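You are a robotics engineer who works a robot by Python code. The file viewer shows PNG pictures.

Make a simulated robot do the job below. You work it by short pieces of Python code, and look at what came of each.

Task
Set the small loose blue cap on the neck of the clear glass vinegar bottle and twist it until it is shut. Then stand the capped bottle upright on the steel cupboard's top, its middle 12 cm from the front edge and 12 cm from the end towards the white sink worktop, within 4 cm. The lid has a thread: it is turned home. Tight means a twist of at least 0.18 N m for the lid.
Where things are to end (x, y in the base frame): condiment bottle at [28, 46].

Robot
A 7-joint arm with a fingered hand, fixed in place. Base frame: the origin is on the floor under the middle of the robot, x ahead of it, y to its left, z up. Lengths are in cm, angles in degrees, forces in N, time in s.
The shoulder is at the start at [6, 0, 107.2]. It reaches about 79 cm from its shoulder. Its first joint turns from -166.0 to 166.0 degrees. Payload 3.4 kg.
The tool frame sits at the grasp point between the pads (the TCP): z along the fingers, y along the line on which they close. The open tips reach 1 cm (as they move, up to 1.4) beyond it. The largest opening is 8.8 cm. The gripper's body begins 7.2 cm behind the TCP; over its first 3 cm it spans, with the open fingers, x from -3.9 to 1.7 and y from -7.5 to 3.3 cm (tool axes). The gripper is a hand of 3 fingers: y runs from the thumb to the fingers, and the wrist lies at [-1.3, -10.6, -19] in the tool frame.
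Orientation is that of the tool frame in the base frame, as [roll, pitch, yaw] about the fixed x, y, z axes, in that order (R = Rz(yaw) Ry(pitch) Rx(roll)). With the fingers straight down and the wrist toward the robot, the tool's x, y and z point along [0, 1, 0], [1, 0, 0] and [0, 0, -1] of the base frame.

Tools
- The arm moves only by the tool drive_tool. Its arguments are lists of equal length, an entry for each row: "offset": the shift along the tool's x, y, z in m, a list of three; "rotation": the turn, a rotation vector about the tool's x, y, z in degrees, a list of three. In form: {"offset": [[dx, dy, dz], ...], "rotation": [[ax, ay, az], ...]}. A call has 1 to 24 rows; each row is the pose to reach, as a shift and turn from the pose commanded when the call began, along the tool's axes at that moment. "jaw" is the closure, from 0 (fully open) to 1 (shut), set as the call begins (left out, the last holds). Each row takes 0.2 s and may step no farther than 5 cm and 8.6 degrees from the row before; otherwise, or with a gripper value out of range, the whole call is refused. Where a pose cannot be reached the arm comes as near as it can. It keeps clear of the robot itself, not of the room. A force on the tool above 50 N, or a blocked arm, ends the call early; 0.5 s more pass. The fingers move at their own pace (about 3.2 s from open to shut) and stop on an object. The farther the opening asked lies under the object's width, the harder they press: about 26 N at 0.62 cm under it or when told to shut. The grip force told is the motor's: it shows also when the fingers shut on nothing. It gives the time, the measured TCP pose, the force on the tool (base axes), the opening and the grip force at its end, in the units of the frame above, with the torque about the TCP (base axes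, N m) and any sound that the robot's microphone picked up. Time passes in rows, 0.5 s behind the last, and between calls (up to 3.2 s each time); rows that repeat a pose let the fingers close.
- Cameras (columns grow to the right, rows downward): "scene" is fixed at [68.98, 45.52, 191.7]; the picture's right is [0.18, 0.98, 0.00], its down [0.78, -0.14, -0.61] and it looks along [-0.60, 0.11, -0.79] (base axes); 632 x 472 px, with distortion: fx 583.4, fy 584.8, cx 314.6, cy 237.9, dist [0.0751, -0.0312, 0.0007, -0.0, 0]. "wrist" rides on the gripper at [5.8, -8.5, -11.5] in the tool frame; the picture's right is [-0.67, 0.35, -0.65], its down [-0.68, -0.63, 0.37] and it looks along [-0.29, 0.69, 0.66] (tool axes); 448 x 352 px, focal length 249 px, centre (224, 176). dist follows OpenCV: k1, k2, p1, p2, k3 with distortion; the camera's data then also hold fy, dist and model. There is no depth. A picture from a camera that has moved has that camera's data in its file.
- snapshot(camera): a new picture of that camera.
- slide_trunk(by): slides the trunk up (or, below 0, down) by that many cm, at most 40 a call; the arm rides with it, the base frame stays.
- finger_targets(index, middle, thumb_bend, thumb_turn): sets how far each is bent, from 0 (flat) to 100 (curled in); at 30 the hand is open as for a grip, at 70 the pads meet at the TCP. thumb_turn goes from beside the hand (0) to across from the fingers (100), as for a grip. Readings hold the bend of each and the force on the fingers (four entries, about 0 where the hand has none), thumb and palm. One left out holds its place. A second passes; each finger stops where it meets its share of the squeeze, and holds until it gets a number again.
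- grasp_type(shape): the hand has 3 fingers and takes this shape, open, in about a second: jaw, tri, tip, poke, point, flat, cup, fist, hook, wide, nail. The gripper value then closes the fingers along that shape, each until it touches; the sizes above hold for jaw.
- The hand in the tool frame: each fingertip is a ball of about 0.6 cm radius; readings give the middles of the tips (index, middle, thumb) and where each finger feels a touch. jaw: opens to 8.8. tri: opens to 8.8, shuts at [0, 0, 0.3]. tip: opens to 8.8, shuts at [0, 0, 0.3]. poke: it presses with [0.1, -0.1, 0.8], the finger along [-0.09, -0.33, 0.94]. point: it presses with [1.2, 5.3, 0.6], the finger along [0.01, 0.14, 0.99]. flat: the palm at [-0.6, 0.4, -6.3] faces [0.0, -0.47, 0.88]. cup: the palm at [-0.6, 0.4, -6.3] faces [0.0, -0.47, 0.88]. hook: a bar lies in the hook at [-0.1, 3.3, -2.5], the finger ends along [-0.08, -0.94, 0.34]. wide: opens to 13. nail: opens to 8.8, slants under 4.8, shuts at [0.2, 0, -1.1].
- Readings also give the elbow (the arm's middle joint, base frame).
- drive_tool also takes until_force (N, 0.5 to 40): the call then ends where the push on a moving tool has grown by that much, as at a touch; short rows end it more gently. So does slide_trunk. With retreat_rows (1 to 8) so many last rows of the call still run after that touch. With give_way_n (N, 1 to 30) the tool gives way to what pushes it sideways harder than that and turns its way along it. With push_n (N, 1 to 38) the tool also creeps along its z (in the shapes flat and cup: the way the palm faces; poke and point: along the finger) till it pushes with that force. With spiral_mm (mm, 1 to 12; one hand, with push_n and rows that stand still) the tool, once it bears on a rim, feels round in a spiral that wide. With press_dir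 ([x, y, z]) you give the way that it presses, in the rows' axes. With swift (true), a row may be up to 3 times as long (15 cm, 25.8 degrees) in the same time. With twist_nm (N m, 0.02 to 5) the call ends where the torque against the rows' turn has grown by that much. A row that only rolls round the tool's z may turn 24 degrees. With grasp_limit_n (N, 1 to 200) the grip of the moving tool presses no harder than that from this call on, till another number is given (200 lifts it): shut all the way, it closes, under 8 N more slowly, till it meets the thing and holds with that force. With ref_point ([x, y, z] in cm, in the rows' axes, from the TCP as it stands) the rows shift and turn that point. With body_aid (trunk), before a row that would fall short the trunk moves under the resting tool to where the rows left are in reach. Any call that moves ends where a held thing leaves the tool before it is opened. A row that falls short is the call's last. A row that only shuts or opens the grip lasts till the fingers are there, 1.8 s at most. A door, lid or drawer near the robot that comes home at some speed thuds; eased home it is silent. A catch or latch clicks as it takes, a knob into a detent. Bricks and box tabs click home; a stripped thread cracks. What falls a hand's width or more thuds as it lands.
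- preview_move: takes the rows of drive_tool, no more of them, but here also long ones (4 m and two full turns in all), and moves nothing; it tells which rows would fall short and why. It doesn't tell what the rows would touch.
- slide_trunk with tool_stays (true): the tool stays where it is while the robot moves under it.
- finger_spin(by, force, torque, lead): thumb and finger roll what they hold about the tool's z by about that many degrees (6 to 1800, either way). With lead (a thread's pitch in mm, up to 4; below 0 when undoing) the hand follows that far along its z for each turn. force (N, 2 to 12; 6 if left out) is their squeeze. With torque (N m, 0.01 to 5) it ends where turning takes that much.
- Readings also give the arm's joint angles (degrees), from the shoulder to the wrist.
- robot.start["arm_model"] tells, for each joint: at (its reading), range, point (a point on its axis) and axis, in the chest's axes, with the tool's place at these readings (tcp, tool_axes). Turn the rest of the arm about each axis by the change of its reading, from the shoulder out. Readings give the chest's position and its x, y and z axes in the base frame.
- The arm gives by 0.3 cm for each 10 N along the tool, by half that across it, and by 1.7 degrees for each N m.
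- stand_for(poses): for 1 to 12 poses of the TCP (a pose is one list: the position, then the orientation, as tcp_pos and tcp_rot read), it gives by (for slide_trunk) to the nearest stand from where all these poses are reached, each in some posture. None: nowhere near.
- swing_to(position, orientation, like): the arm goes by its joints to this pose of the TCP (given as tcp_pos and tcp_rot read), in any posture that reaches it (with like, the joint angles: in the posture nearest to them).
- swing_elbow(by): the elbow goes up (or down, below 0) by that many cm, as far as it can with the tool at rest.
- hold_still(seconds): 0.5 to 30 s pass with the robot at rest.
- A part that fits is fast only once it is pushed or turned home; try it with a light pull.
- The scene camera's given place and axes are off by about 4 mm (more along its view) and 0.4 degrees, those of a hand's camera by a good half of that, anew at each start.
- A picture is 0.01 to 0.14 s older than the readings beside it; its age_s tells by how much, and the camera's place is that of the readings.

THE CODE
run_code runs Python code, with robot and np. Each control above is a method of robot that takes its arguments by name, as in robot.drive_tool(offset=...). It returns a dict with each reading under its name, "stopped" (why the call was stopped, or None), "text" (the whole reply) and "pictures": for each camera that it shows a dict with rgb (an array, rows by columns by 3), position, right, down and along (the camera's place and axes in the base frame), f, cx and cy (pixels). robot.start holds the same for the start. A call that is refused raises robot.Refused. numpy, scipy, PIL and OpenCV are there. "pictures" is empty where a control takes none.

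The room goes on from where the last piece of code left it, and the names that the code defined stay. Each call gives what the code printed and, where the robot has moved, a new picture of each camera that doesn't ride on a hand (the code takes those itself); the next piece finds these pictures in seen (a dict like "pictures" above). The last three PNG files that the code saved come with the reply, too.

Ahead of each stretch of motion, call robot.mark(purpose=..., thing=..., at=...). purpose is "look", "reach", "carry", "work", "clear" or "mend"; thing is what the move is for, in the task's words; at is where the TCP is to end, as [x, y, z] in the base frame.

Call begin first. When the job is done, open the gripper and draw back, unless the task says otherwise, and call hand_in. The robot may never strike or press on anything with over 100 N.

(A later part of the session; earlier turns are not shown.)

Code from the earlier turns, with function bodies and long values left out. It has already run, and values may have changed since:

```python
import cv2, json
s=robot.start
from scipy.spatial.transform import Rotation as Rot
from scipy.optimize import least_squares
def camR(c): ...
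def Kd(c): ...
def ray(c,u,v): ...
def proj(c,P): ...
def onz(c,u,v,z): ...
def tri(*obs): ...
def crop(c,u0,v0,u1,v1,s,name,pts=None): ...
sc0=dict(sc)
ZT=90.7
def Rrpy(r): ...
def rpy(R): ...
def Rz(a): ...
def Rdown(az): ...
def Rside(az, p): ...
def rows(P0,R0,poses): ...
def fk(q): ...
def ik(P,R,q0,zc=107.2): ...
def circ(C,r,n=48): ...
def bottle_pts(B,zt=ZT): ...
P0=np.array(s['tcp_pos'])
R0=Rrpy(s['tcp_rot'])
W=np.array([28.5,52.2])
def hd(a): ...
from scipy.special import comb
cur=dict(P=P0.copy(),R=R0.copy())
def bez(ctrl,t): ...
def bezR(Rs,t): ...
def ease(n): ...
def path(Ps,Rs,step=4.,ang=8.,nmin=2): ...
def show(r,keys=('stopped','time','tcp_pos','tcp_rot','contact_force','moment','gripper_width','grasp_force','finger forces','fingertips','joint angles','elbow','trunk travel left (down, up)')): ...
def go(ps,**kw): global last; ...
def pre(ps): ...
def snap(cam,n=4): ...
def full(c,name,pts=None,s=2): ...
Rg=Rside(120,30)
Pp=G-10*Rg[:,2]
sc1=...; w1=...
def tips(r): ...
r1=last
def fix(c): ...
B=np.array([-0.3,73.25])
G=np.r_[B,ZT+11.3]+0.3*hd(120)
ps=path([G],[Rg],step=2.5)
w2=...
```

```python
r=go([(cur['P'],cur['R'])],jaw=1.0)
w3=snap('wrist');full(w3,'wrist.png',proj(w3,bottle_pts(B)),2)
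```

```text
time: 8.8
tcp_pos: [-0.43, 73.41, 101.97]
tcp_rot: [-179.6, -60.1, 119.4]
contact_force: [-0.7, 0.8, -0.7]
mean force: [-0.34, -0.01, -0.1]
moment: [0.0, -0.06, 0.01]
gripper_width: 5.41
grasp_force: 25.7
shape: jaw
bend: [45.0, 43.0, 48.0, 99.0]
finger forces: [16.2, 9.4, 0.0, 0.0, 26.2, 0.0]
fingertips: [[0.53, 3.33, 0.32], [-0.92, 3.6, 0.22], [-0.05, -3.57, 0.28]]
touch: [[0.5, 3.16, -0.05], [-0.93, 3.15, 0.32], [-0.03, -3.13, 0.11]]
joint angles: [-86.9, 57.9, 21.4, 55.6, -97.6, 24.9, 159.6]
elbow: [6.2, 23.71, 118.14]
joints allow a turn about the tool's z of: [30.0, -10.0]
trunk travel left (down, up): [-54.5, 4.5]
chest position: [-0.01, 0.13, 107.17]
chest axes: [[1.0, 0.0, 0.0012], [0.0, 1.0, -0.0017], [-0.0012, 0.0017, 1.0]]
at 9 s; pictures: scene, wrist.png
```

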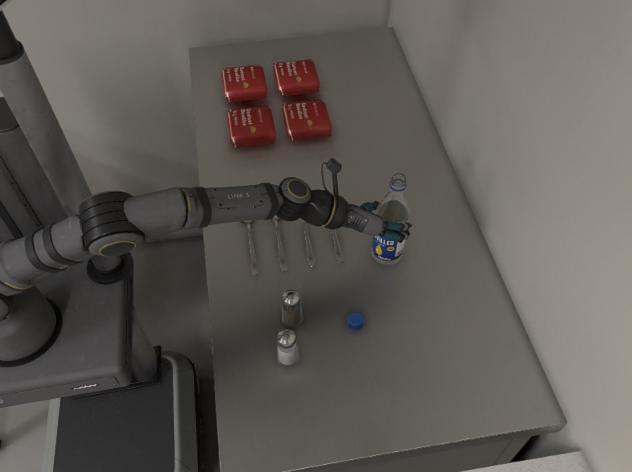

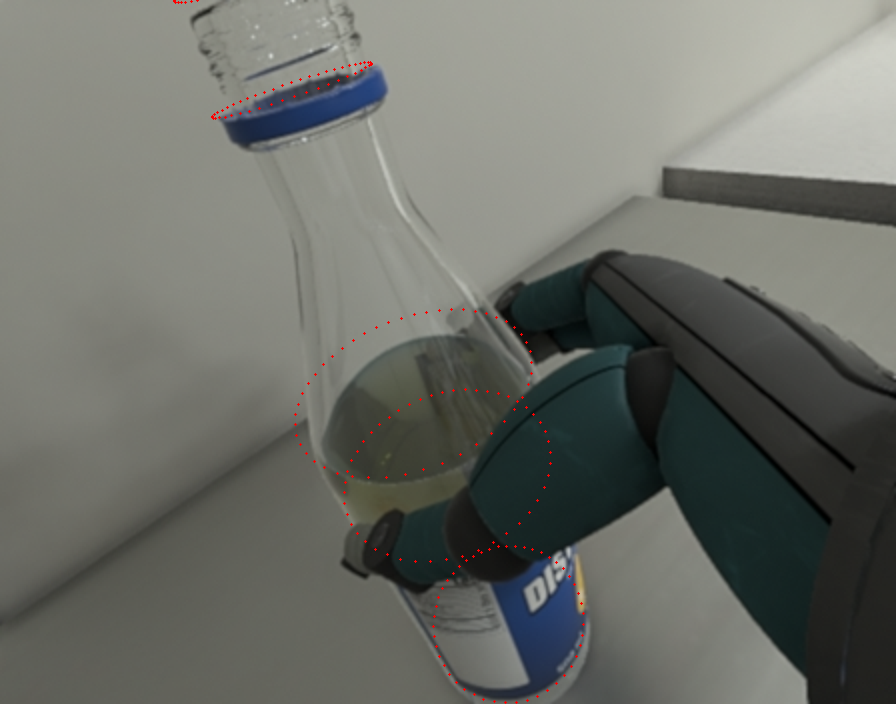

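```python
Rp=Rside(100,30);Gp=np.r_[W,G[2]]+0.3*hd(100)
robot.mark(purpose='carry',thing='vinegar bottle',at=Gp.tolist())
r=robot.slide_trunk(by=4.4);last=r;print(r['text'])
cur['P']=cur['P']+[0,0,4.4]
w4=snap('wrist');full(w4,'wrist.png',proj(w4,bottle_pts(B,ZT+4.4)),2)
ps=path([[10,69,107.3],[Gp[0]-2,Gp[1]+7,107.3],Gp+[0,0,4],Gp+[0,0,1]],[Rp,Rp],step=3)
pre(ps+[(Gp,Rp)]);print(np.array([p for p,_ in ps]))
```

```text
time: 10.0
tcp_pos: [-0.31, 73.51, 106.38]
tcp_rot: [-179.5, -60.2, 119.2]
contact_force: [0.5, -0.7, -6.7]
moment: [0.03, -0.04, 0.01]
gripper_width: 5.4
grasp_force: 25.9
shape: jaw
bend: [45.0, 43.0, 48.0, 100.0]
finger forces: [16.1, 10.3, 0.0, 0.1, 26.9, 0.1]
fingertips: [[0.37, 3.44, 0.29], [-0.92, 3.6, 0.22], [-0.22, -3.44, 0.35]]
touch: [[0.44, 3.23, -0.12], [-1.02, 3.29, 0.33], [-0.16, -3.11, 0.01]]
joint angles: [-87.0, 57.6, 20.8, 55.9, -97.5, 24.7, 160.1]
elbow: [5.81, 23.75, 122.86]
trunk travel left (down, up): [-58.9, 0.1]
chest position: [-0.11, 0.28, 111.54]
chest axes: [[1.0, 0.0, 0.001], [0.0, 1.0, -0.0025], [-0.001, 0.0025, 1.0]]
22 every row is in reach
[[  0.29  73.18 106.46]
 [  1.84  72.48 106.57]
 [  4.26  71.31 106.72]
 [  6.75  70.03 106.83]
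 [  9.25  68.66 106.9 ]
 [ 11.71  67.22 106.94]
 [ 14.09  65.74 106.95]
 [ 16.35  64.24 106.91]
 [ 18.46  62.75 106.84]
 [ 20.39  61.28 106.72]
 [ 22.12  59.86 106.57]
 [ 23.64  58.5  106.36]
 [ 24.94  57.24 106.12]
 [ 26.01  56.09 105.82]
 [ 26.87  55.06 105.48]
 [ 27.52  54.18 105.09]
 [ 27.97  53.47 104.65]
 [ 28.26  52.94 104.15]
 [ 28.41  52.61 103.6 ]
 [ 28.44  52.51 103.21]
 [ 28.45  52.5  103.  ]]
at 10 s; pictures: scene, wrist.png
```

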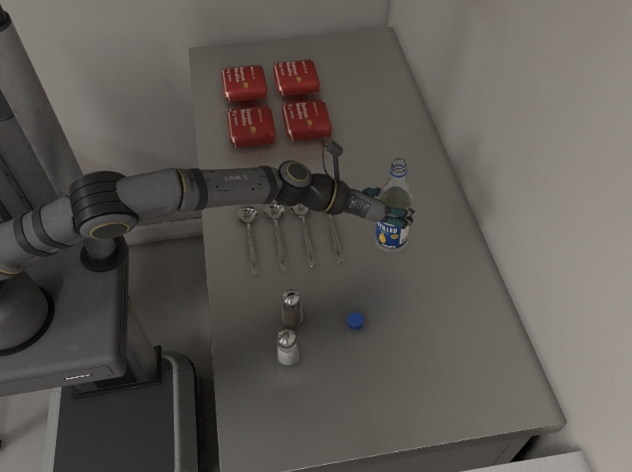

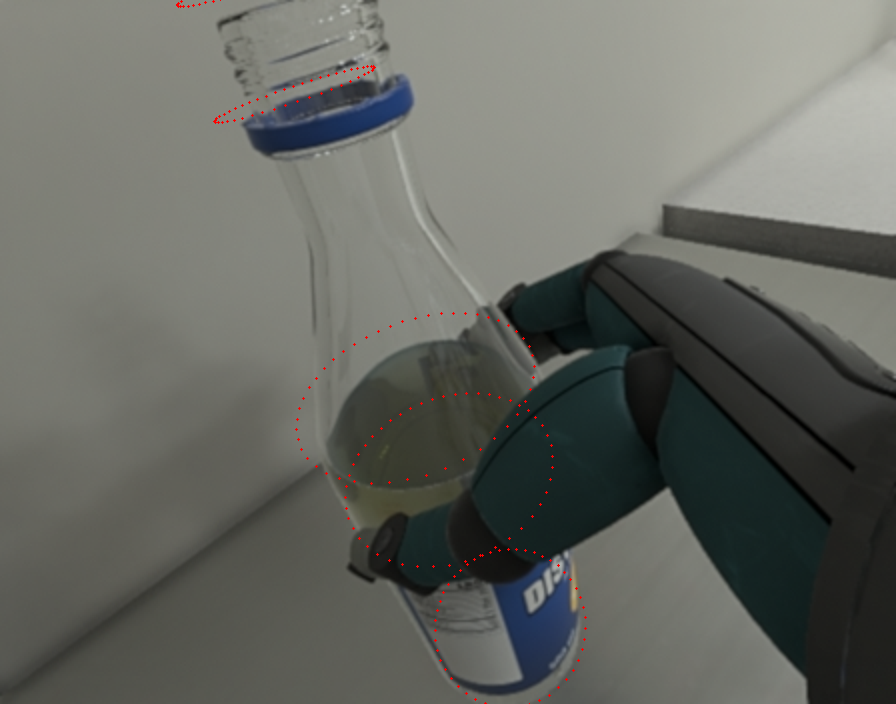

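```python
sc4=fix(snap('scene',8));sc4['rgb']=np.clip(sc4['rgb']*1.5,0,255).astype(np.uint8)
crop(sc4,365,150,425,260,10,'b.png',proj(sc4,bottle_pts(B,ZT+4.1)))
print('ring0',tri((w2,292/2-.5,110/2-.5),(w1,292/3-.5,505/3-.5),(fix(sc0),365+32.7-.5,165+19.3-.5)))
```

```text
ring0 (array([ -0.44,  73.29, 111.67]), [0.11, 0.07, 0.09])
at 10 s; pictures: b.png
```

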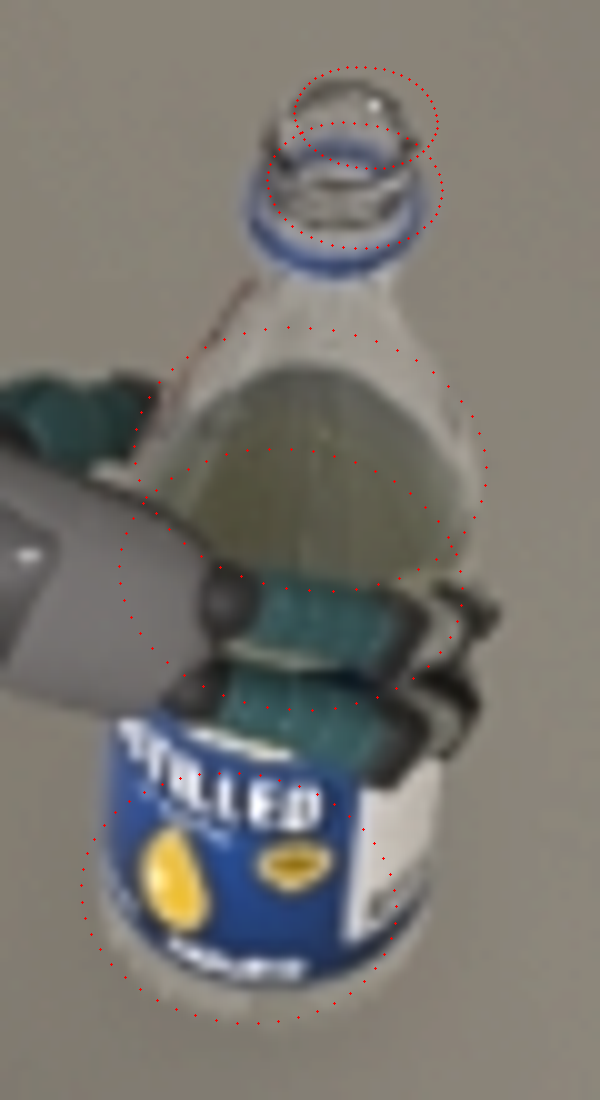

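```python
ring,e=tri((sc4,365+33.7-.5,150+21.2-.5),(w4,329/2-.5,115/2-.5));print(ring,e)
mid=np.array([-0.42,73.3,106.2])
ax=(ring-mid)/np.linalg.norm(ring-mid);print('axis',ax,np.degrees(np.arccos(ax[2])))
Rc=Rot.from_rotvec(np.cross(ax,[0,0,1])).as_matrix()
Rp=Rz(-20)@Rc@Rg
ps=path([[10,69,107.5],[Gp[0]-2,Gp[1]+7,107.5],Gp+[0,0,4],Gp+[0,0,1]],[Rp,Rp],step=3)
if np.degrees(np.arccos(ax[2]))<7 and pre(ps+[(Gp,Rp)]):
    r=go(ps)
    w5=snap('wrist');full(w5,'wrist.png',proj(w5,bottle_pts(W,ZT+.5)),2)
    sc5=fix(snap('scene'));u,v=proj(sc5,[*W,102])[0].astype(int)
    crop(sc5,u-45,v-55,u+45,v+50,9,'b.png',proj(sc5,bottle_pts(W,ZT+.5)))
```

```text
[  0.04  72.86 115.87] [0.03, 0.03]
axis [ 0.05 -0.04  1.  ] 3.746067071407992
22 every row is in reach
time: 14.8
tcp_pos: [28.54, 52.38, 102.98]
tcp_rot: [178.2, -56.6, 101.7]
contact_force: [-0.9, 0.3, -7.0]
moment: [0.05, 0.03, -0.02]
gripper_width: 4.98
grasp_force: 26.3
shape: jaw
bend: [45.0, 43.0, 52.0, 100.0]
finger forces: [16.2, 10.4, 0.1, 0.0, 27.7, 0.1]
fingertips: [[0.51, 3.38, 0.28], [-0.92, 3.6, 0.22], [-0.22, -3.34, 0.24]]
touch: [[0.39, 3.27, -0.01], [-0.89, 3.29, 0.36], [-0.27, -3.1, -0.03]]
joint angles: [-6.3, 62.2, 75.9, 113.8, -143.8, 49.5, 166.6]
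elbow: [28.43, 5.45, 123.14]
joints allow a turn about the tool's z of: [170.0, -10.0]
trunk travel left (down, up): [-58.9, 0.1]
chest position: [-0.12, 0.17, 111.64]
chest axes: [[1.0, 0.0, 0.0], [0.0, 1.0, -0.0017], [0.0, 0.0017, 1.0]]
at 15 s; pictures: scene, wrist.png, b.png
```

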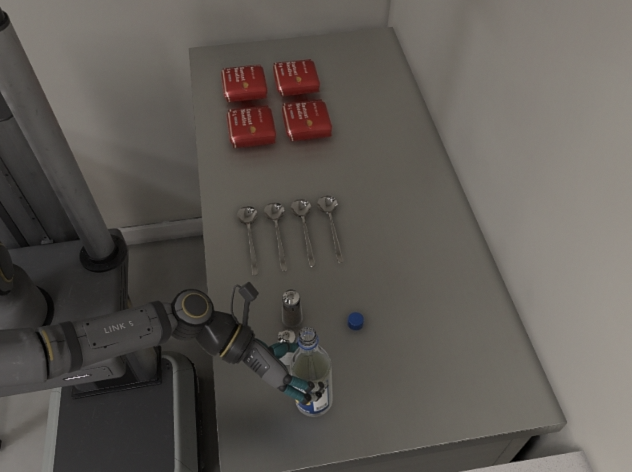

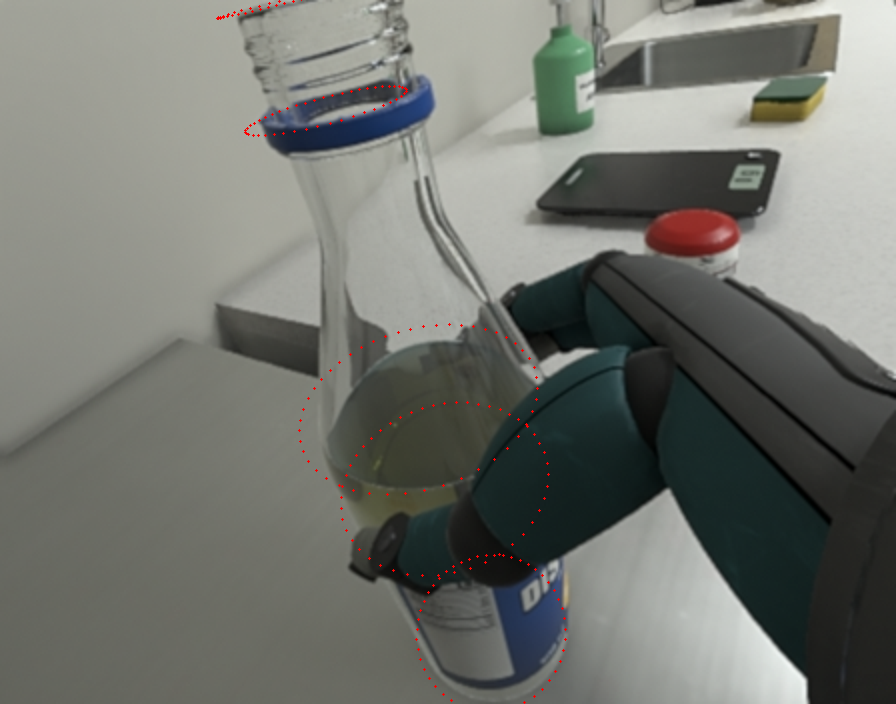

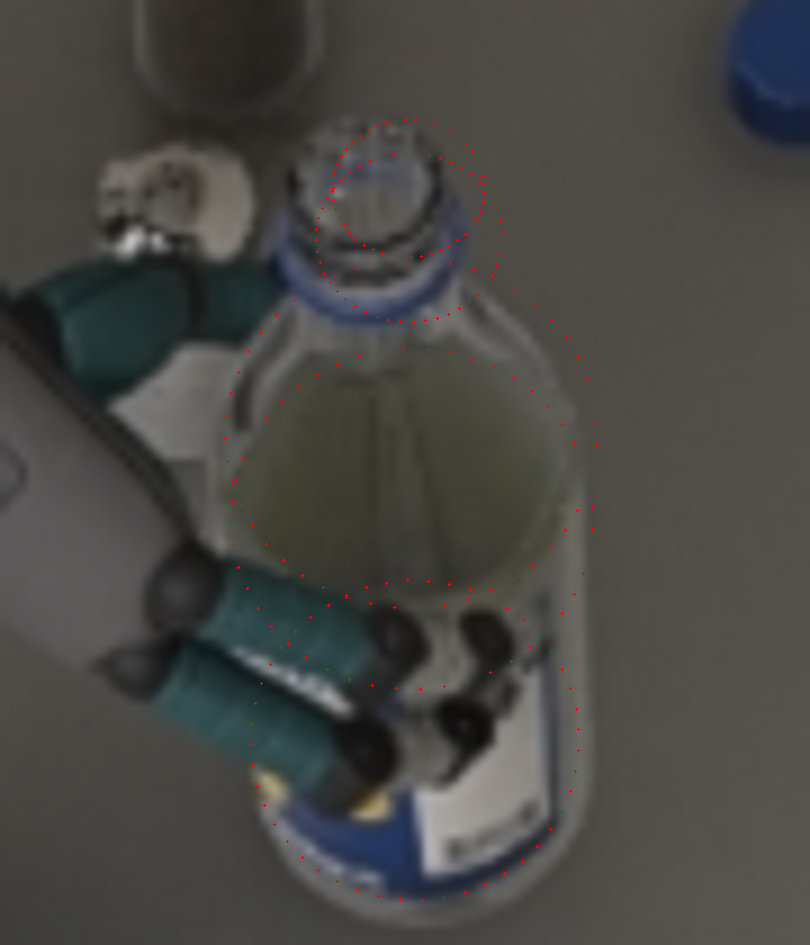

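```python
Rp2=Rot.from_euler('x',-2,degrees=True).as_matrix()@Rp
ps=[(Gp+[0,0,1-0.25*i],bezR([Rp,Rp2],min(1,i/3))) for i in range(1,9)]
r=go(ps,until_force=5)
w6=snap('wrist');full(w6,'wrist.png',proj(w6,bottle_pts(W,ZT-.3)),2)
sc6=fix(snap('scene'));crop(sc6,u-45,v-55,u+45,v+50,9,'b.png',proj(sc6,bottle_pts(W,ZT-.3)))
```

```text
time: 16.6
tcp_pos: [28.59, 52.45, 102.0]
tcp_rot: [178.9, -54.6, 101.1]
contact_force: [-0.4, 0.0, -5.8]
moment: [0.0, -0.01, 0.01]
gripper_width: 4.97
grasp_force: 26.2
shape: jaw
bend: [45.0, 43.0, 52.0, 99.0]
finger forces: [16.3, 9.5, 0.0, 0.0, 26.0, 0.0]
fingertips: [[0.51, 3.38, 0.28], [-0.95, 3.53, 0.29], [0.08, -3.44, 0.27]]
touch: [[0.39, 3.24, -0.1], [-0.94, 3.17, 0.39], [0.08, -3.09, -0.03]]
joint angles: [-5.6, 68.6, 79.3, 112.8, -142.5, 52.8, 158.5]
elbow: [29.93, 5.78, 120.52]
joints allow a turn about the tool's z of: [160.0, -20.0]
trunk travel left (down, up): [-58.9, 0.1]
chest position: [-0.01, 0.13, 111.52]
chest axes: [[1.0, 0.0, 0.0], [0.0, 1.0, -0.0015], [0.0, 0.0015, 1.0]]
stopped in row 6: the force on the tool changed by as much as was asked; the commanded pose now lies on the row's line, as far along as the tool got
at 17 s; pictures: scene, wrist.png, b.png
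```

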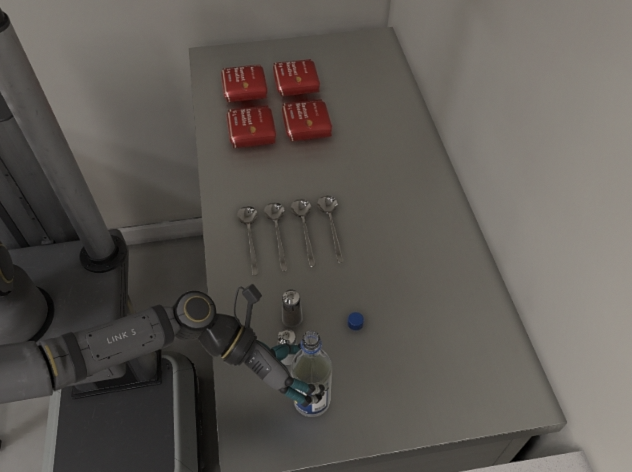

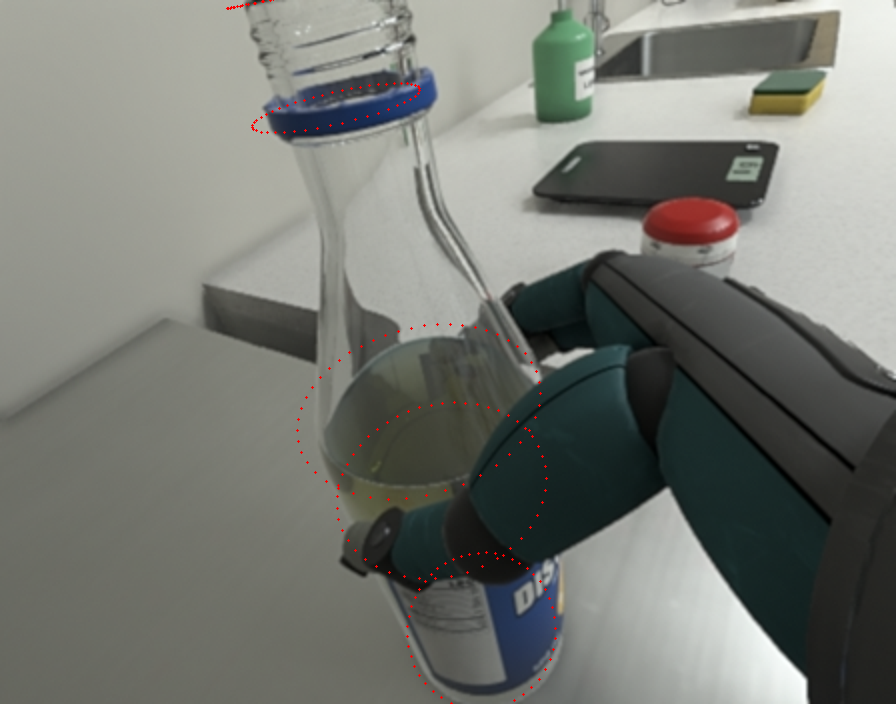

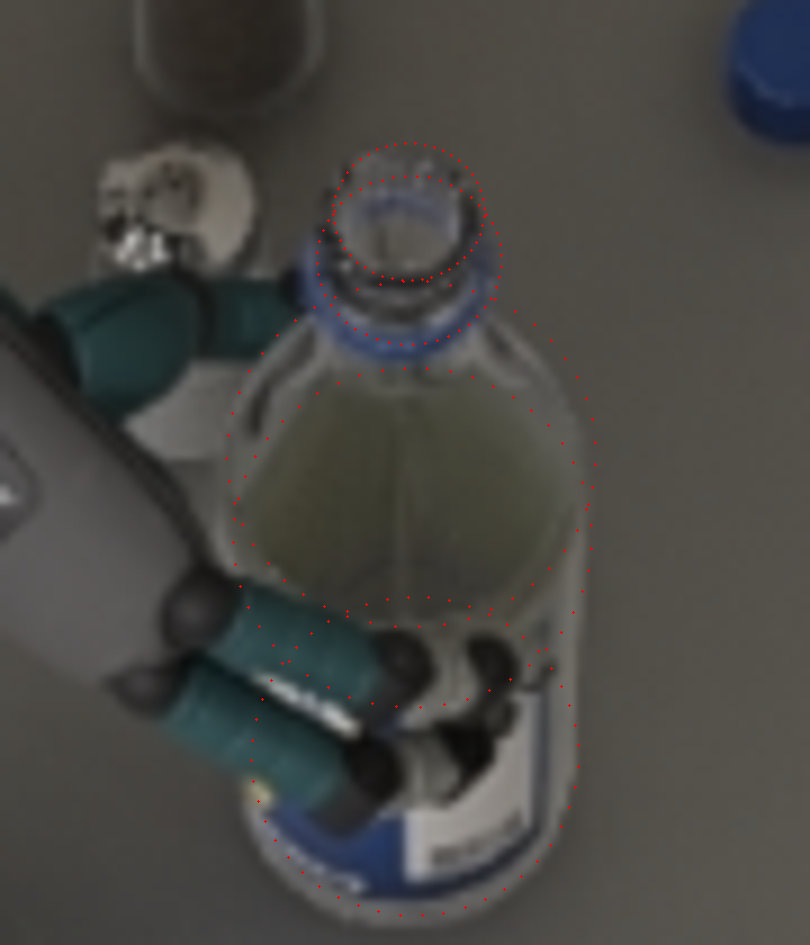

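```python
HP=np.array([(0.5,4.9,0.3,1),(-0.9,5,0.3,1),(0,5.3,-3,1.8),(0,3.5,-6.5,2.3),(-0.6,0,-8.5,2.6),(0,-5,0.3,1),(0,-4.8,-4,1.3),(0,-3,-7.5,2.3),(-1.3,-6,-12.8,4.5),(-1.3,-10.6,-19,6),(5.8,-8.5,-11.5,2.5)])
def clear(ps,Wb):
    obs=dict(bottle=[(*Wb,z,np.interp(z,[90,104,110,114],[3.2,3.2,1.6,1.6])) for z in np.arange(92,113.1,1)],salt=[(19.9,49,z,2) for z in(92,95,97.5)],pep=[(11.8,51,z,2) for z in(92,95,97.5)])
    for k,o in obs.items():
        o=np.array(o);print(k,np.array([(np.linalg.norm((P+HP[:,:3]@R.T)[:,None]-o[None,:,:3],axis=2)-HP[:,3:]-o[None,:,3]).min() for P,R in ps]).round(1))
W=np.array([28.6,52.1])
C=onz(fix(sc0),338+355/20-.5,303+320/20-.5,92.2);print('cap',C)
Pb=np.array([28.8,45.0,109.0]);Rb=Rside(108,42)
ps1=path([cur['P']-5*cur['R'][:,2],Pb],[cur['R'],Rb],step=3)
sv=dict(cur);cur.update(P=Pb,R=Rb)
ps2=path([[22,38,114],[13,50,111],[C[0],C[1],106],[C[0],C[1],97]],[Rdown(65)],step=4)
cur.update(sv)
clear(ps1+ps2,W);print(len(ps1),len(ps2))
pre(ps1[1::2]+ps2+[([C[0],C[1],91.8],Rdown(65))])
```

```text
cap [15.14 62.94 92.2 ]
bottle [0.7 0.8 1.4 2.6 3.4 3.8 3.9 4.  3.5 3.2 2.5 3.8 5.8 8.  8.7 9.  9.  8.9]
salt [ 3.5  4.1  5.6  7.7  9.3 10.1 10.8 11.8 12.4 11.5 10.3  9.7  9.4  8.9
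  8.8  8.8  8.7  8.7]
pep [ 9.9 10.5 11.7 13.3 14.5 15.2 15.3 15.4 14.8 13.3 11.2  8.9  6.7  5.1
  4.4  4.3  4.5  4.6]
6 12
16 every row is in reach
at 17 s; pictures: scene
```

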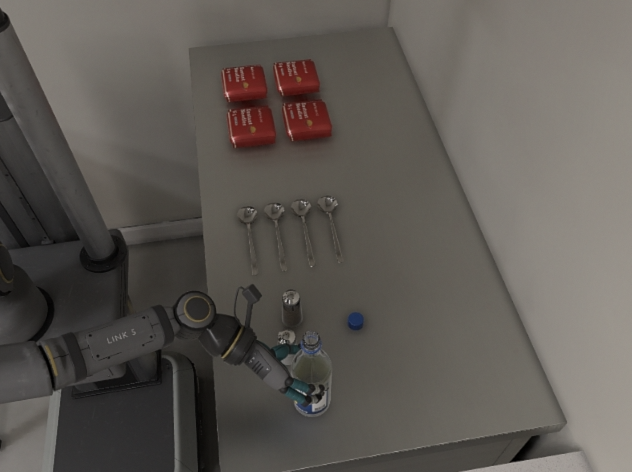

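```python
robot.mark(purpose='clear',thing='vinegar bottle',at=Pb.tolist())
r=go([(cur['P'],cur['R'])],jaw=0.0)
w7=snap('wrist')
if r['gripper_width']>8.3:
    r=go(ps1)
    w8=snap('wrist');r8=r
    ps2=path([[21,38,114],[13,49,111],[C[0],C[1],106],[C[0],C[1],96]],[Rdown(65)],step=4)
    if pre(ps2):
        robot.mark(purpose='reach',thing='blue cap',at=[C[0],C[1],91.9])
        r=go(ps2,jaw=0.4);r9=r
        w9=snap('wrist');sc9=fix(snap('scene',8))
        full(w9,'wrist.png',proj(w9,np.vstack([circ(C,1.55),circ(C-[0,0,1.7],1.55),tips(r)])),3)
        full(w8,'b.png',proj(w8,bottle_pts(W,ZT-.3)),2)
```

```text
time: 19.5
tcp_pos: [28.48, 52.36, 102.03]
tcp_rot: [178.9, -54.6, 101.1]
contact_force: [-0.1, 0.1, 0.2]
mean force: [0.07, -0.04, -0.8]
moment: [0.02, 0.01, 0.05]
gripper_width: 8.08
grasp_force: 0.0
shape: jaw
bend: [30.0, 30.0, 38.0, 97.0]
finger forces: [0.0, 0.0, 0.1, 0.0, 0.0, 0.1]
fingertips: [[0.54, 5.02, 0.17], [-1.02, 4.94, 0.33], [0.01, -4.91, 0.12]]
joint angles: [-5.7, 68.7, 79.3, 112.9, -142.6, 53.0, 158.7]
elbow: [29.85, 5.77, 120.55]
joints allow a turn about the tool's z of: [160.0, -20.0]
trunk travel left (down, up): [-58.9, 0.1]
chest position: [-0.04, 0.08, 111.53]
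chest axes: [[1.0, 0.0, 0.0003], [0.0, 1.0, -0.0011], [-0.0003, 0.0011, 1.0]]
at 21 s; pictures: scene
```

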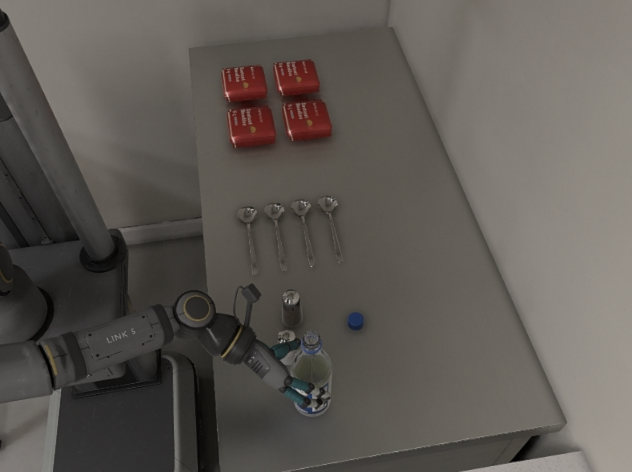

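```python
r=go(ps1)
w8=snap('wrist');r8=r
ps2=path([[21,38,114],[13,49,111],[C[0],C[1],106],[C[0],C[1],96]],[Rdown(65)],step=4)
if pre(ps2):
    robot.mark(purpose='reach',thing='blue cap',at=[C[0],C[1],91.9])
    r=go(ps2,jaw=0.4);r9=r
    w9=snap('wrist');sc9=fix(snap('scene',8))
    full(w9,'wrist.png',proj(w9,np.vstack([circ(C,1.55),circ(C-[0,0,1.7],1.55),tips(r)])),3)
full(w8,'b.png',proj(w8,bottle_pts(W,ZT-.3)),2)
```

```text
time: 25.0
tcp_pos: [28.63, 45.0, 109.08]
tcp_rot: [-180.0, -48.0, 107.9]
contact_force: [-0.1, -0.9, 0.0]
moment: [-0.02, 0.0, 0.01]
gripper_width: 8.08
grasp_force: 0.0
shape: jaw
bend: [30.0, 30.0, 38.0, 97.0]
finger forces: [0.0, 0.0, 0.0, 0.0, 0.0, 0.0]
fingertips: [[0.54, 5.02, 0.17], [-1.02, 4.94, 0.33], [0.01, -4.91, 0.12]]
joint angles: [17.2, 55.0, 95.3, 122.6, -113.8, 41.1, 134.9]
elbow: [27.24, -3.19, 126.89]
joints allow a turn about the tool's z of: [150.0, -340.0]
trunk travel left (down, up): [-58.9, 0.1]
chest position: [0.0, 0.12, 111.53]
chest axes: [[1.0, 0.0, 0.0003], [0.0, 1.0, -0.0009], [-0.0003, 0.0009, 1.0]]
13 every row is in reach
time: 30.1
tcp_pos: [15.02, 62.91, 96.08]
tcp_rot: [180.0, 0.1, 154.8]
contact_force: [-0.3, -1.2, -0.2]
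moment: [0.0, -0.01, 0.0]
gripper_width: 5.32
grasp_force: 0.1
shape: jaw
bend: [46.0, 46.0, 46.0, 100.0]
finger forces: [0.1, 0.0, 0.0, 0.1, 0.1, 0.0]
fingertips: [[0.53, 3.15, 0.29], [-1.01, 3.18, 0.34], [-0.05, -3.38, 0.3]]
joint angles: [-54.7, 70.5, 64.8, 59.5, -90.0, 54.6, 54.4]
elbow: [17.66, 22.35, 118.86]
joints allow a turn about the tool's z of: [40.0, -60.0]
trunk travel left (down, up): [-58.9, 0.1]
chest position: [-0.13, 0.07, 111.58]
chest axes: [[1.0, 0.0, 0.0006], [0.0, 1.0, -0.0017], [-0.0006, 0.0017, 1.0]]
at 30 s; pictures: scene, wrist.png, b.png
```

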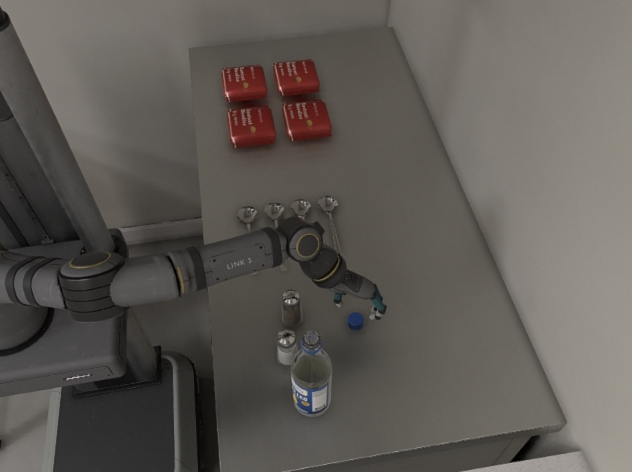

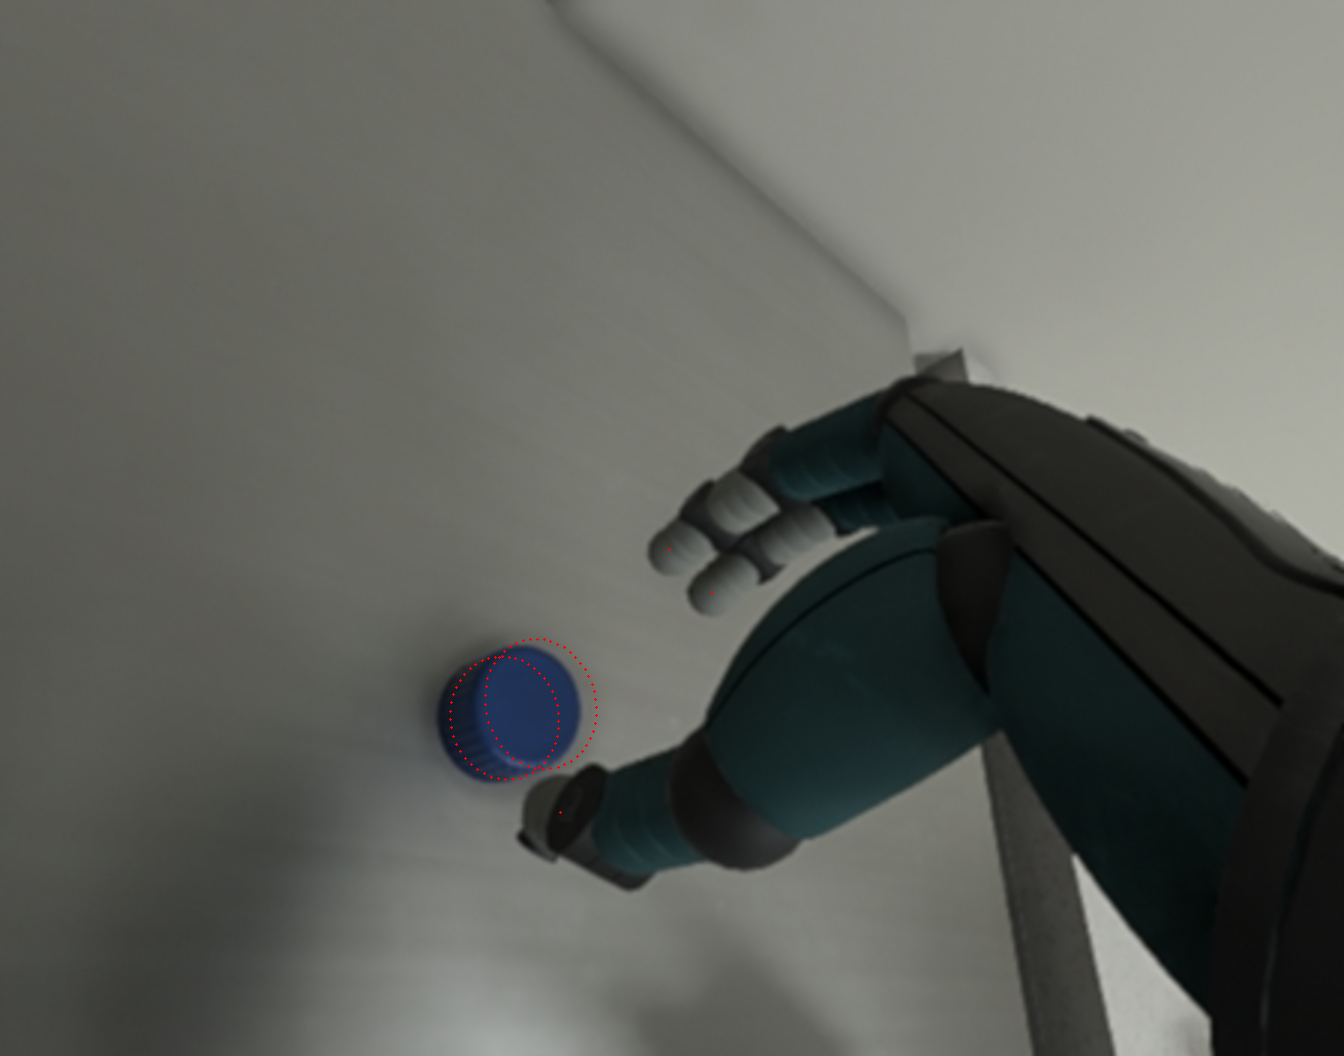

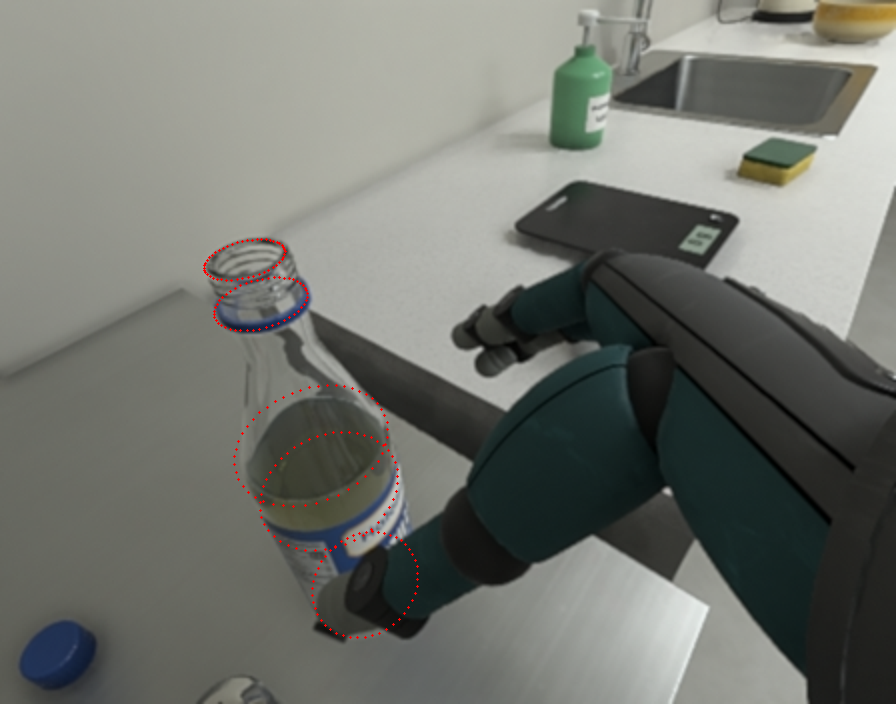

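```python
from scipy.spatial import ConvexHull
def bluecont(c,near,S=4,rad=45,fr=.5):
    u,v=map(int,near);u0,v0=max(0,u-rad),max(0,v-rad)
    im=c['rgb'][v0:v+rad,u0:u+rad].astype(float)
    im=cv2.resize(im,None,fx=S,fy=S,interpolation=cv2.INTER_CUBIC)
    b=(im[...,2]-im[...,0])/(im[...,2]+im[...,0]+5)
    m=(b>0.12).astype(np.uint8)
    cs,_=cv2.findContours(m,cv2.RETR_EXTERNAL,cv2.CHAIN_APPROX_NONE)
    k=max(cs,key=cv2.contourArea)[:,0]
    return (k+.5)/S-.5+[u0,v0]
def hulld(pts,q):
    h=ConvexHull(pts).equations;return (q@h[:,:2].T+h[:,2]).max(1)
views=[(w9,1),(w8,1),(sc9,.7)]
conts=[bluecont(c,proj(c,C-[0,0,.8])[0],rad=45 if c is not sc9 else 14)[::4] for c,_ in views]
def res(x):
    pts=np.vstack([circ(x[:3],x[3]),circ(x[:3]-[0,0,x[4]],x[3])])
    return np.concatenate([wt*hulld(proj(c,pts),k) for (c,wt),k in zip(views,conts)])
f=least_squares(res,np.r_[C,1.5,1.6],loss='soft_l1',diff_step=1e-4);print(f.x,np.sqrt(np.mean(f.fun**2)))
x=f.x;pts=np.vstack([circ(x[:3],x[3]),circ(x[:3]-[0,0,x[4]],x[3])])
crop(w9,130,200,210,280,10,'wrist.png',proj(w9,pts));crop(w8,0,300,60,350,12,'b.png',proj(w8,pts));crop(sc9,325,280,395,340,14,'c.png',proj(sc9,np.vstack([pts,tips(r9)])))
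```

```text
[15.01 62.89 91.84  1.5   1.72] 0.6052013882832293
at 30 s; pictures: wrist.png, b.png, c.png
```

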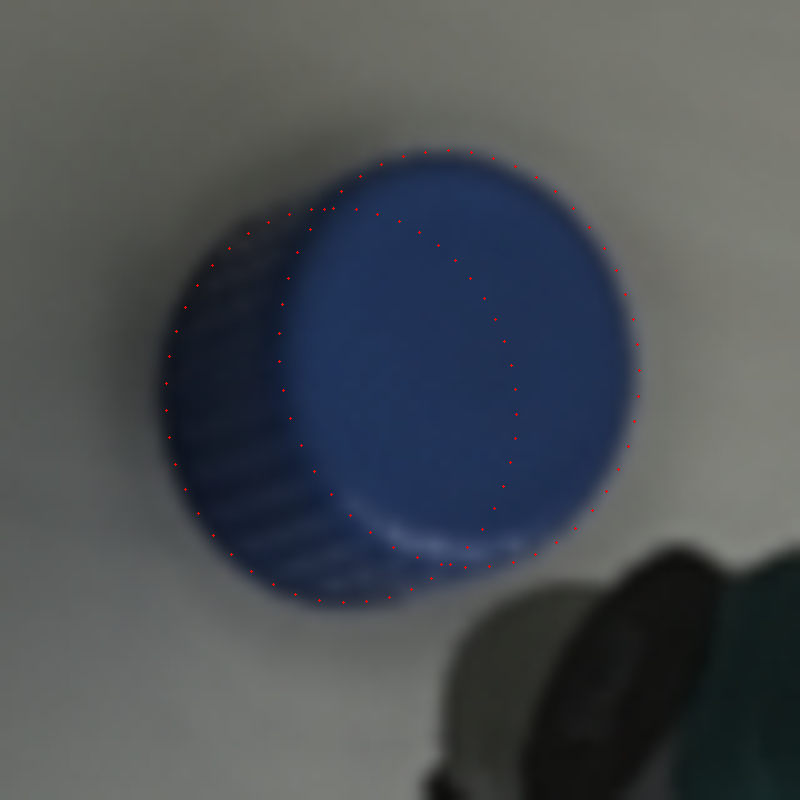

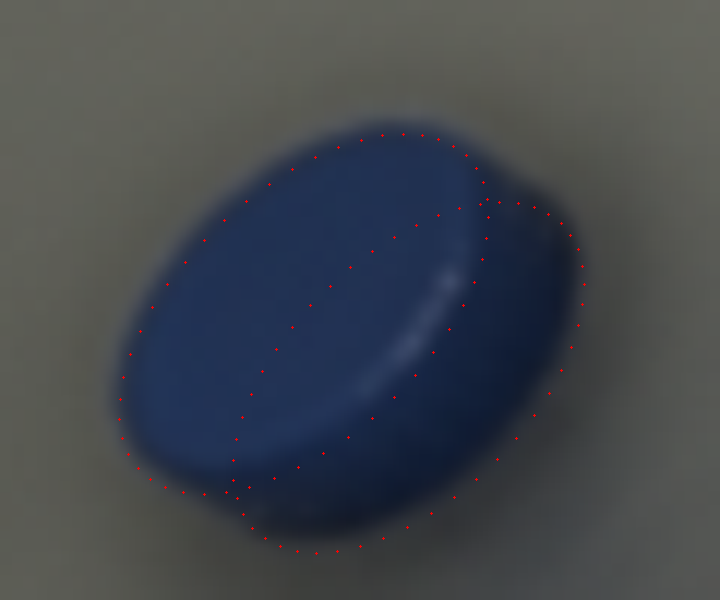

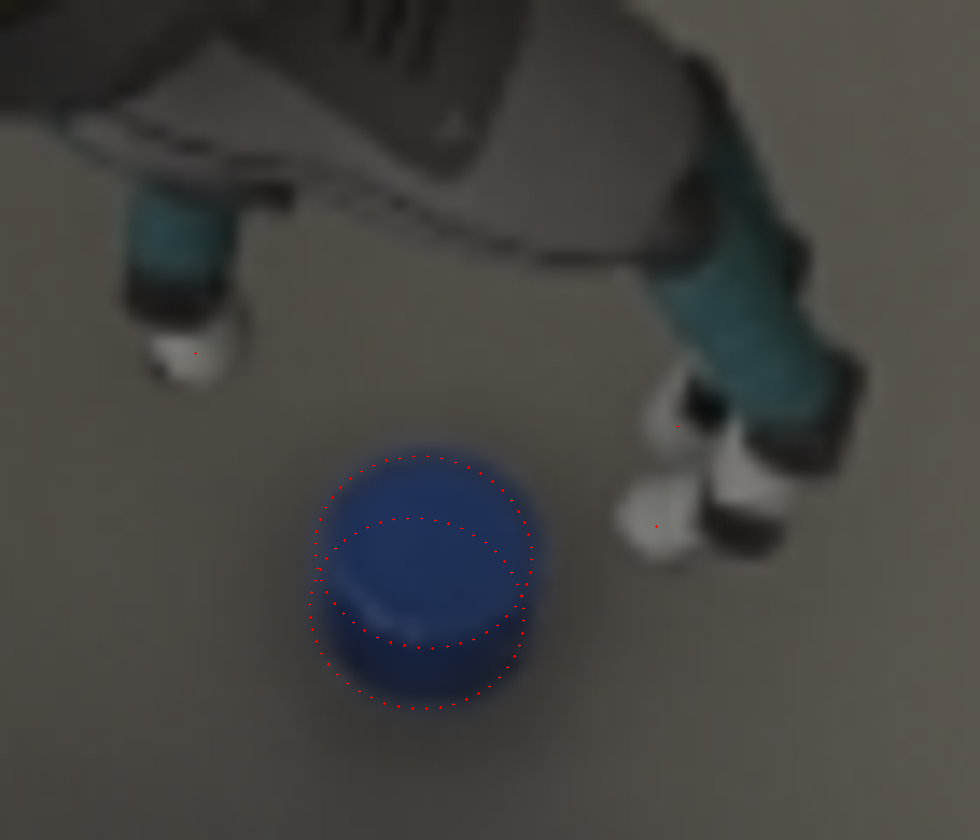

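```python
Gc=np.array([15.05,63.1,91.42])
robot.mark(purpose='reach',thing='blue cap',at=Gc.tolist())
r=go(path([Gc],[Rdown(65)],step=1.6),jaw=0.47,until_force=5)
if not r['stopped']:
    r=go([(cur['P'],cur['R'])],jaw=1.0)
r10=r;w10=snap('wrist');sc10=fix(snap('scene',8))
crop(w10,150,170,270,280,8,'wrist.png',proj(w10,np.vstack([pts,tips(r)])));crop(sc10,325,280,395,340,14,'c.png',proj(sc10,np.vstack([pts,tips(r)])))
```

```text
time: 32.3
tcp_pos: [14.95, 63.11, 91.42]
tcp_rot: [179.9, 0.0, 154.7]
contact_force: [-0.5, -0.4, -1.0]
moment: [0.02, 0.0, 0.01]
gripper_width: 4.62
grasp_force: 0.1
shape: jaw
bend: [49.0, 49.0, 49.0, 100.0]
finger forces: [0.0, 0.1, 0.0, 0.0, 0.0, 0.0]
fingertips: [[0.48, 2.86, 0.26], [-1.01, 2.84, 0.39], [0.01, -2.93, 0.29]]
joint angles: [-55.5, 75.3, 62.9, 59.2, -94.5, 51.2, 57.7]
elbow: [17.75, 22.48, 116.26]
joints allow a turn about the tool's z of: [40.0, -60.0]
trunk travel left (down, up): [-58.9, 0.1]
chest position: [-0.13, 0.06, 111.53]
chest axes: [[1.0, 0.0, 0.0006], [0.0, 1.0, -0.0016], [-0.0006, 0.0016, 1.0]]
time: 34.2
tcp_pos: [14.96, 63.12, 91.43]
tcp_rot: [179.9, 0.0, 154.8]
contact_force: [0.1, -0.1, 0.1]
mean force: [0.01, 0.14, 0.06]
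moment: [-0.02, 0.01, 0.02]
gripper_width: 2.19
grasp_force: 19.9
shape: jaw
bend: [60.0, 61.0, 58.0, 100.0]
finger forces: [10.7, 6.1, 0.0, 0.0, 17.3, 0.0]
fingertips: [[0.57, 1.67, 0.31], [-1.01, 1.58, 0.25], [0.04, -1.84, 0.2]]
touch: [[0.45, 1.43, 0.28], [-0.72, 1.25, 0.34], [0.01, -1.54, 0.13]]
joint angles: [-55.5, 75.3, 62.9, 59.1, -94.5, 51.2, 57.7]
elbow: [17.75, 22.48, 116.26]
joints allow a turn about the tool's z of: [40.0, -60.0]
trunk travel left (down, up): [-58.9, 0.1]
chest position: [-0.13, 0.06, 111.53]
chest axes: [[1.0, 0.0, 0.0006], [0.0, 1.0, -0.0016], [-0.0006, 0.0016, 1.0]]
at 34 s; pictures: scene, wrist.png, c.png
```

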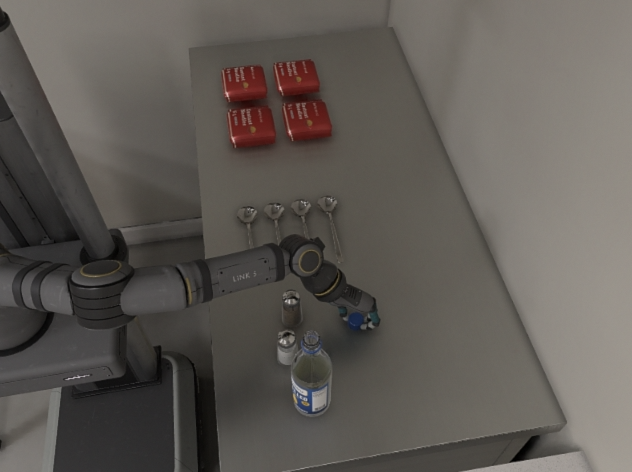

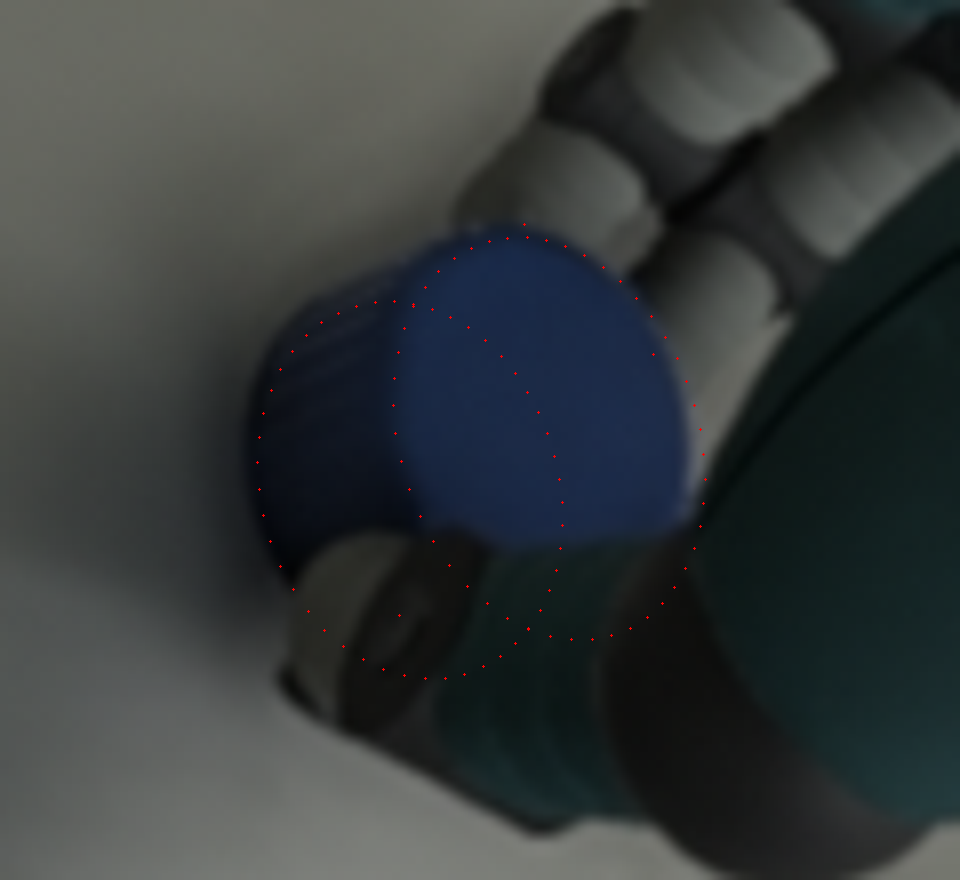

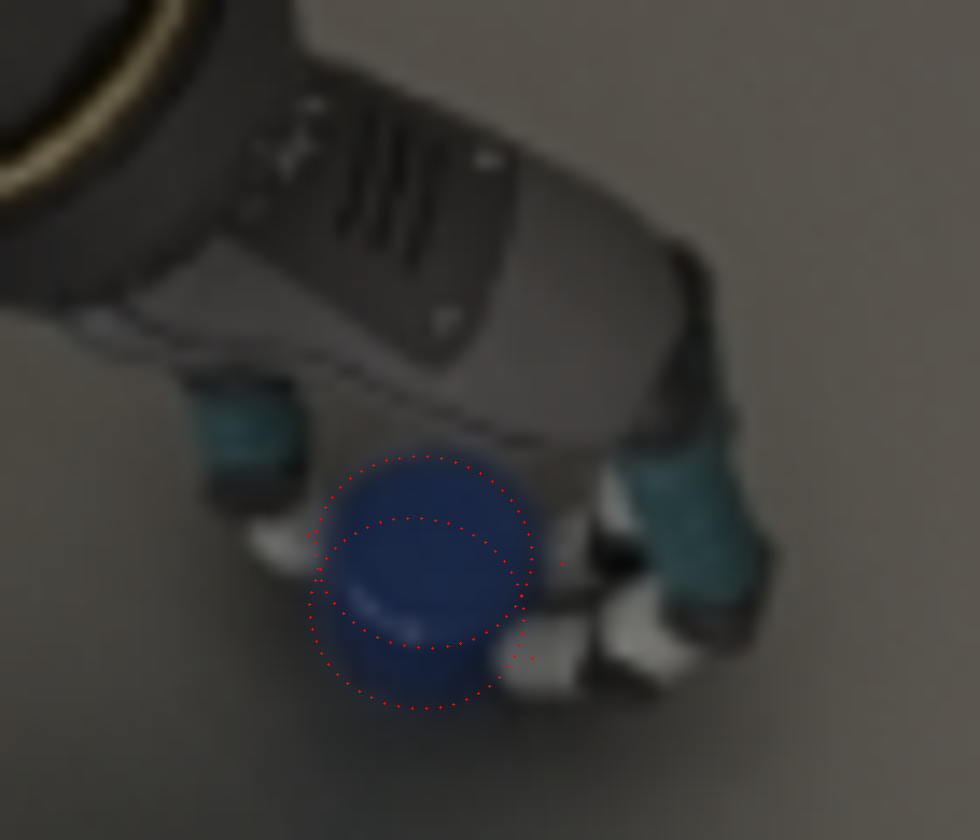

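```python
scb=dict(sc10);scb['rgb']=np.clip(sc10['rgb']*1.6,0,255).astype(np.uint8)
def neck_pts(N): return np.vstack([circ(N,1.22),circ(N-np.array([0,0,1.52]),1.5),circ(N-np.array([0,0,1.9]),1.5)])
N=np.array([28.6,52.1,113.3])
vs=[(w7,.6,70),(w8,1,40)]
cs_=[bluecont(c,proj(c,N-[0,0,1.7])[0],rad=rd) for c,_,rd in vs]
cs_=[k[hulld(k,k)>-.3][::4] for k in cs_]
def res(x):
    pts=np.vstack([circ(x[:3],x[3]),circ(x[:3]-[0,0,x[4]],x[3])])
    return np.concatenate([wt*hulld(proj(c,pts),k) for (c,wt,_),k in zip(vs,cs_)])
f=least_squares(res,np.r_[N-[0,0,1.5],1.5,.4],loss='soft_l1',f_scale=.5,diff_step=1e-4);print(f.x,np.sqrt(np.mean(f.fun**2)))
N=f.x[:3]+[0,0,1.52]
crop(w8,90,105,170,180,12,'wrist.png',proj(w8,neck_pts(N)));crop(scb,295,325,327,360,24,'c.png',proj(scb,neck_pts(N)))
q=np.array(r['joint angles'])
for z in(115.6,113.2):
    print(z,[(a,round(float(np.linalg.norm(np.array([*N[:2],z])+Rdown(a)@[-1.3,-10.6,-19]-[6,0,111.55])),1)) for a in (0,5,10,15,20,100,105,110,115,120,125)])
H=np.r_[N[:2],115.6]
ps=path([[15,63,104],[16,58,119],[N[0]-1.5,N[1]+.5,118.5],H],[Rdown(65),Rdown(75),Rdown(108)],step=4)
clear(ps,N[:2]);pre(ps+[(H-[0,0,2.3],Rdown(108)),(H-[0,0,2.4],Rdown(60)),(H-[0,0,2.5],Rdown(8))])
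```

```text
[ 28.59  51.83 112.03   1.49   0.35] 0.29737209656469776
115.6 [(0, 56.8), (5, 56.0), (10, 55.3), (15, 54.6), (20, 53.9), (100, 54.1), (105, 54.7), (110, 55.4), (115, 56.2), (120, 57.0), (125, 57.8)]
113.2 [(0, 55.9), (5, 55.1), (10, 54.3), (15, 53.6), (20, 53.0), (100, 53.1), (105, 53.8), (110, 54.5), (115, 55.3), (120, 56.1), (125, 56.9)]
bottle [8.2 8.5 9.2 8.7 8.8 9.2 9.1 7.3 5.7 4.4 3.5 3.  2.9 2.9 2.8]
salt [ 6.5  8.1  8.2  8.4  9.4 10.8 12.3 13.7 15.  16.  16.8 17.4 17.7 17.7
 17.4]
pep [ 3.7  4.5  4.1  5.2  7.4  9.9 12.5 14.8 16.9 18.8 20.3 21.5 21.4 21.
 20.8]
18 every row is in reach
at 34 s; pictures: scene, wrist.png, c.png
```

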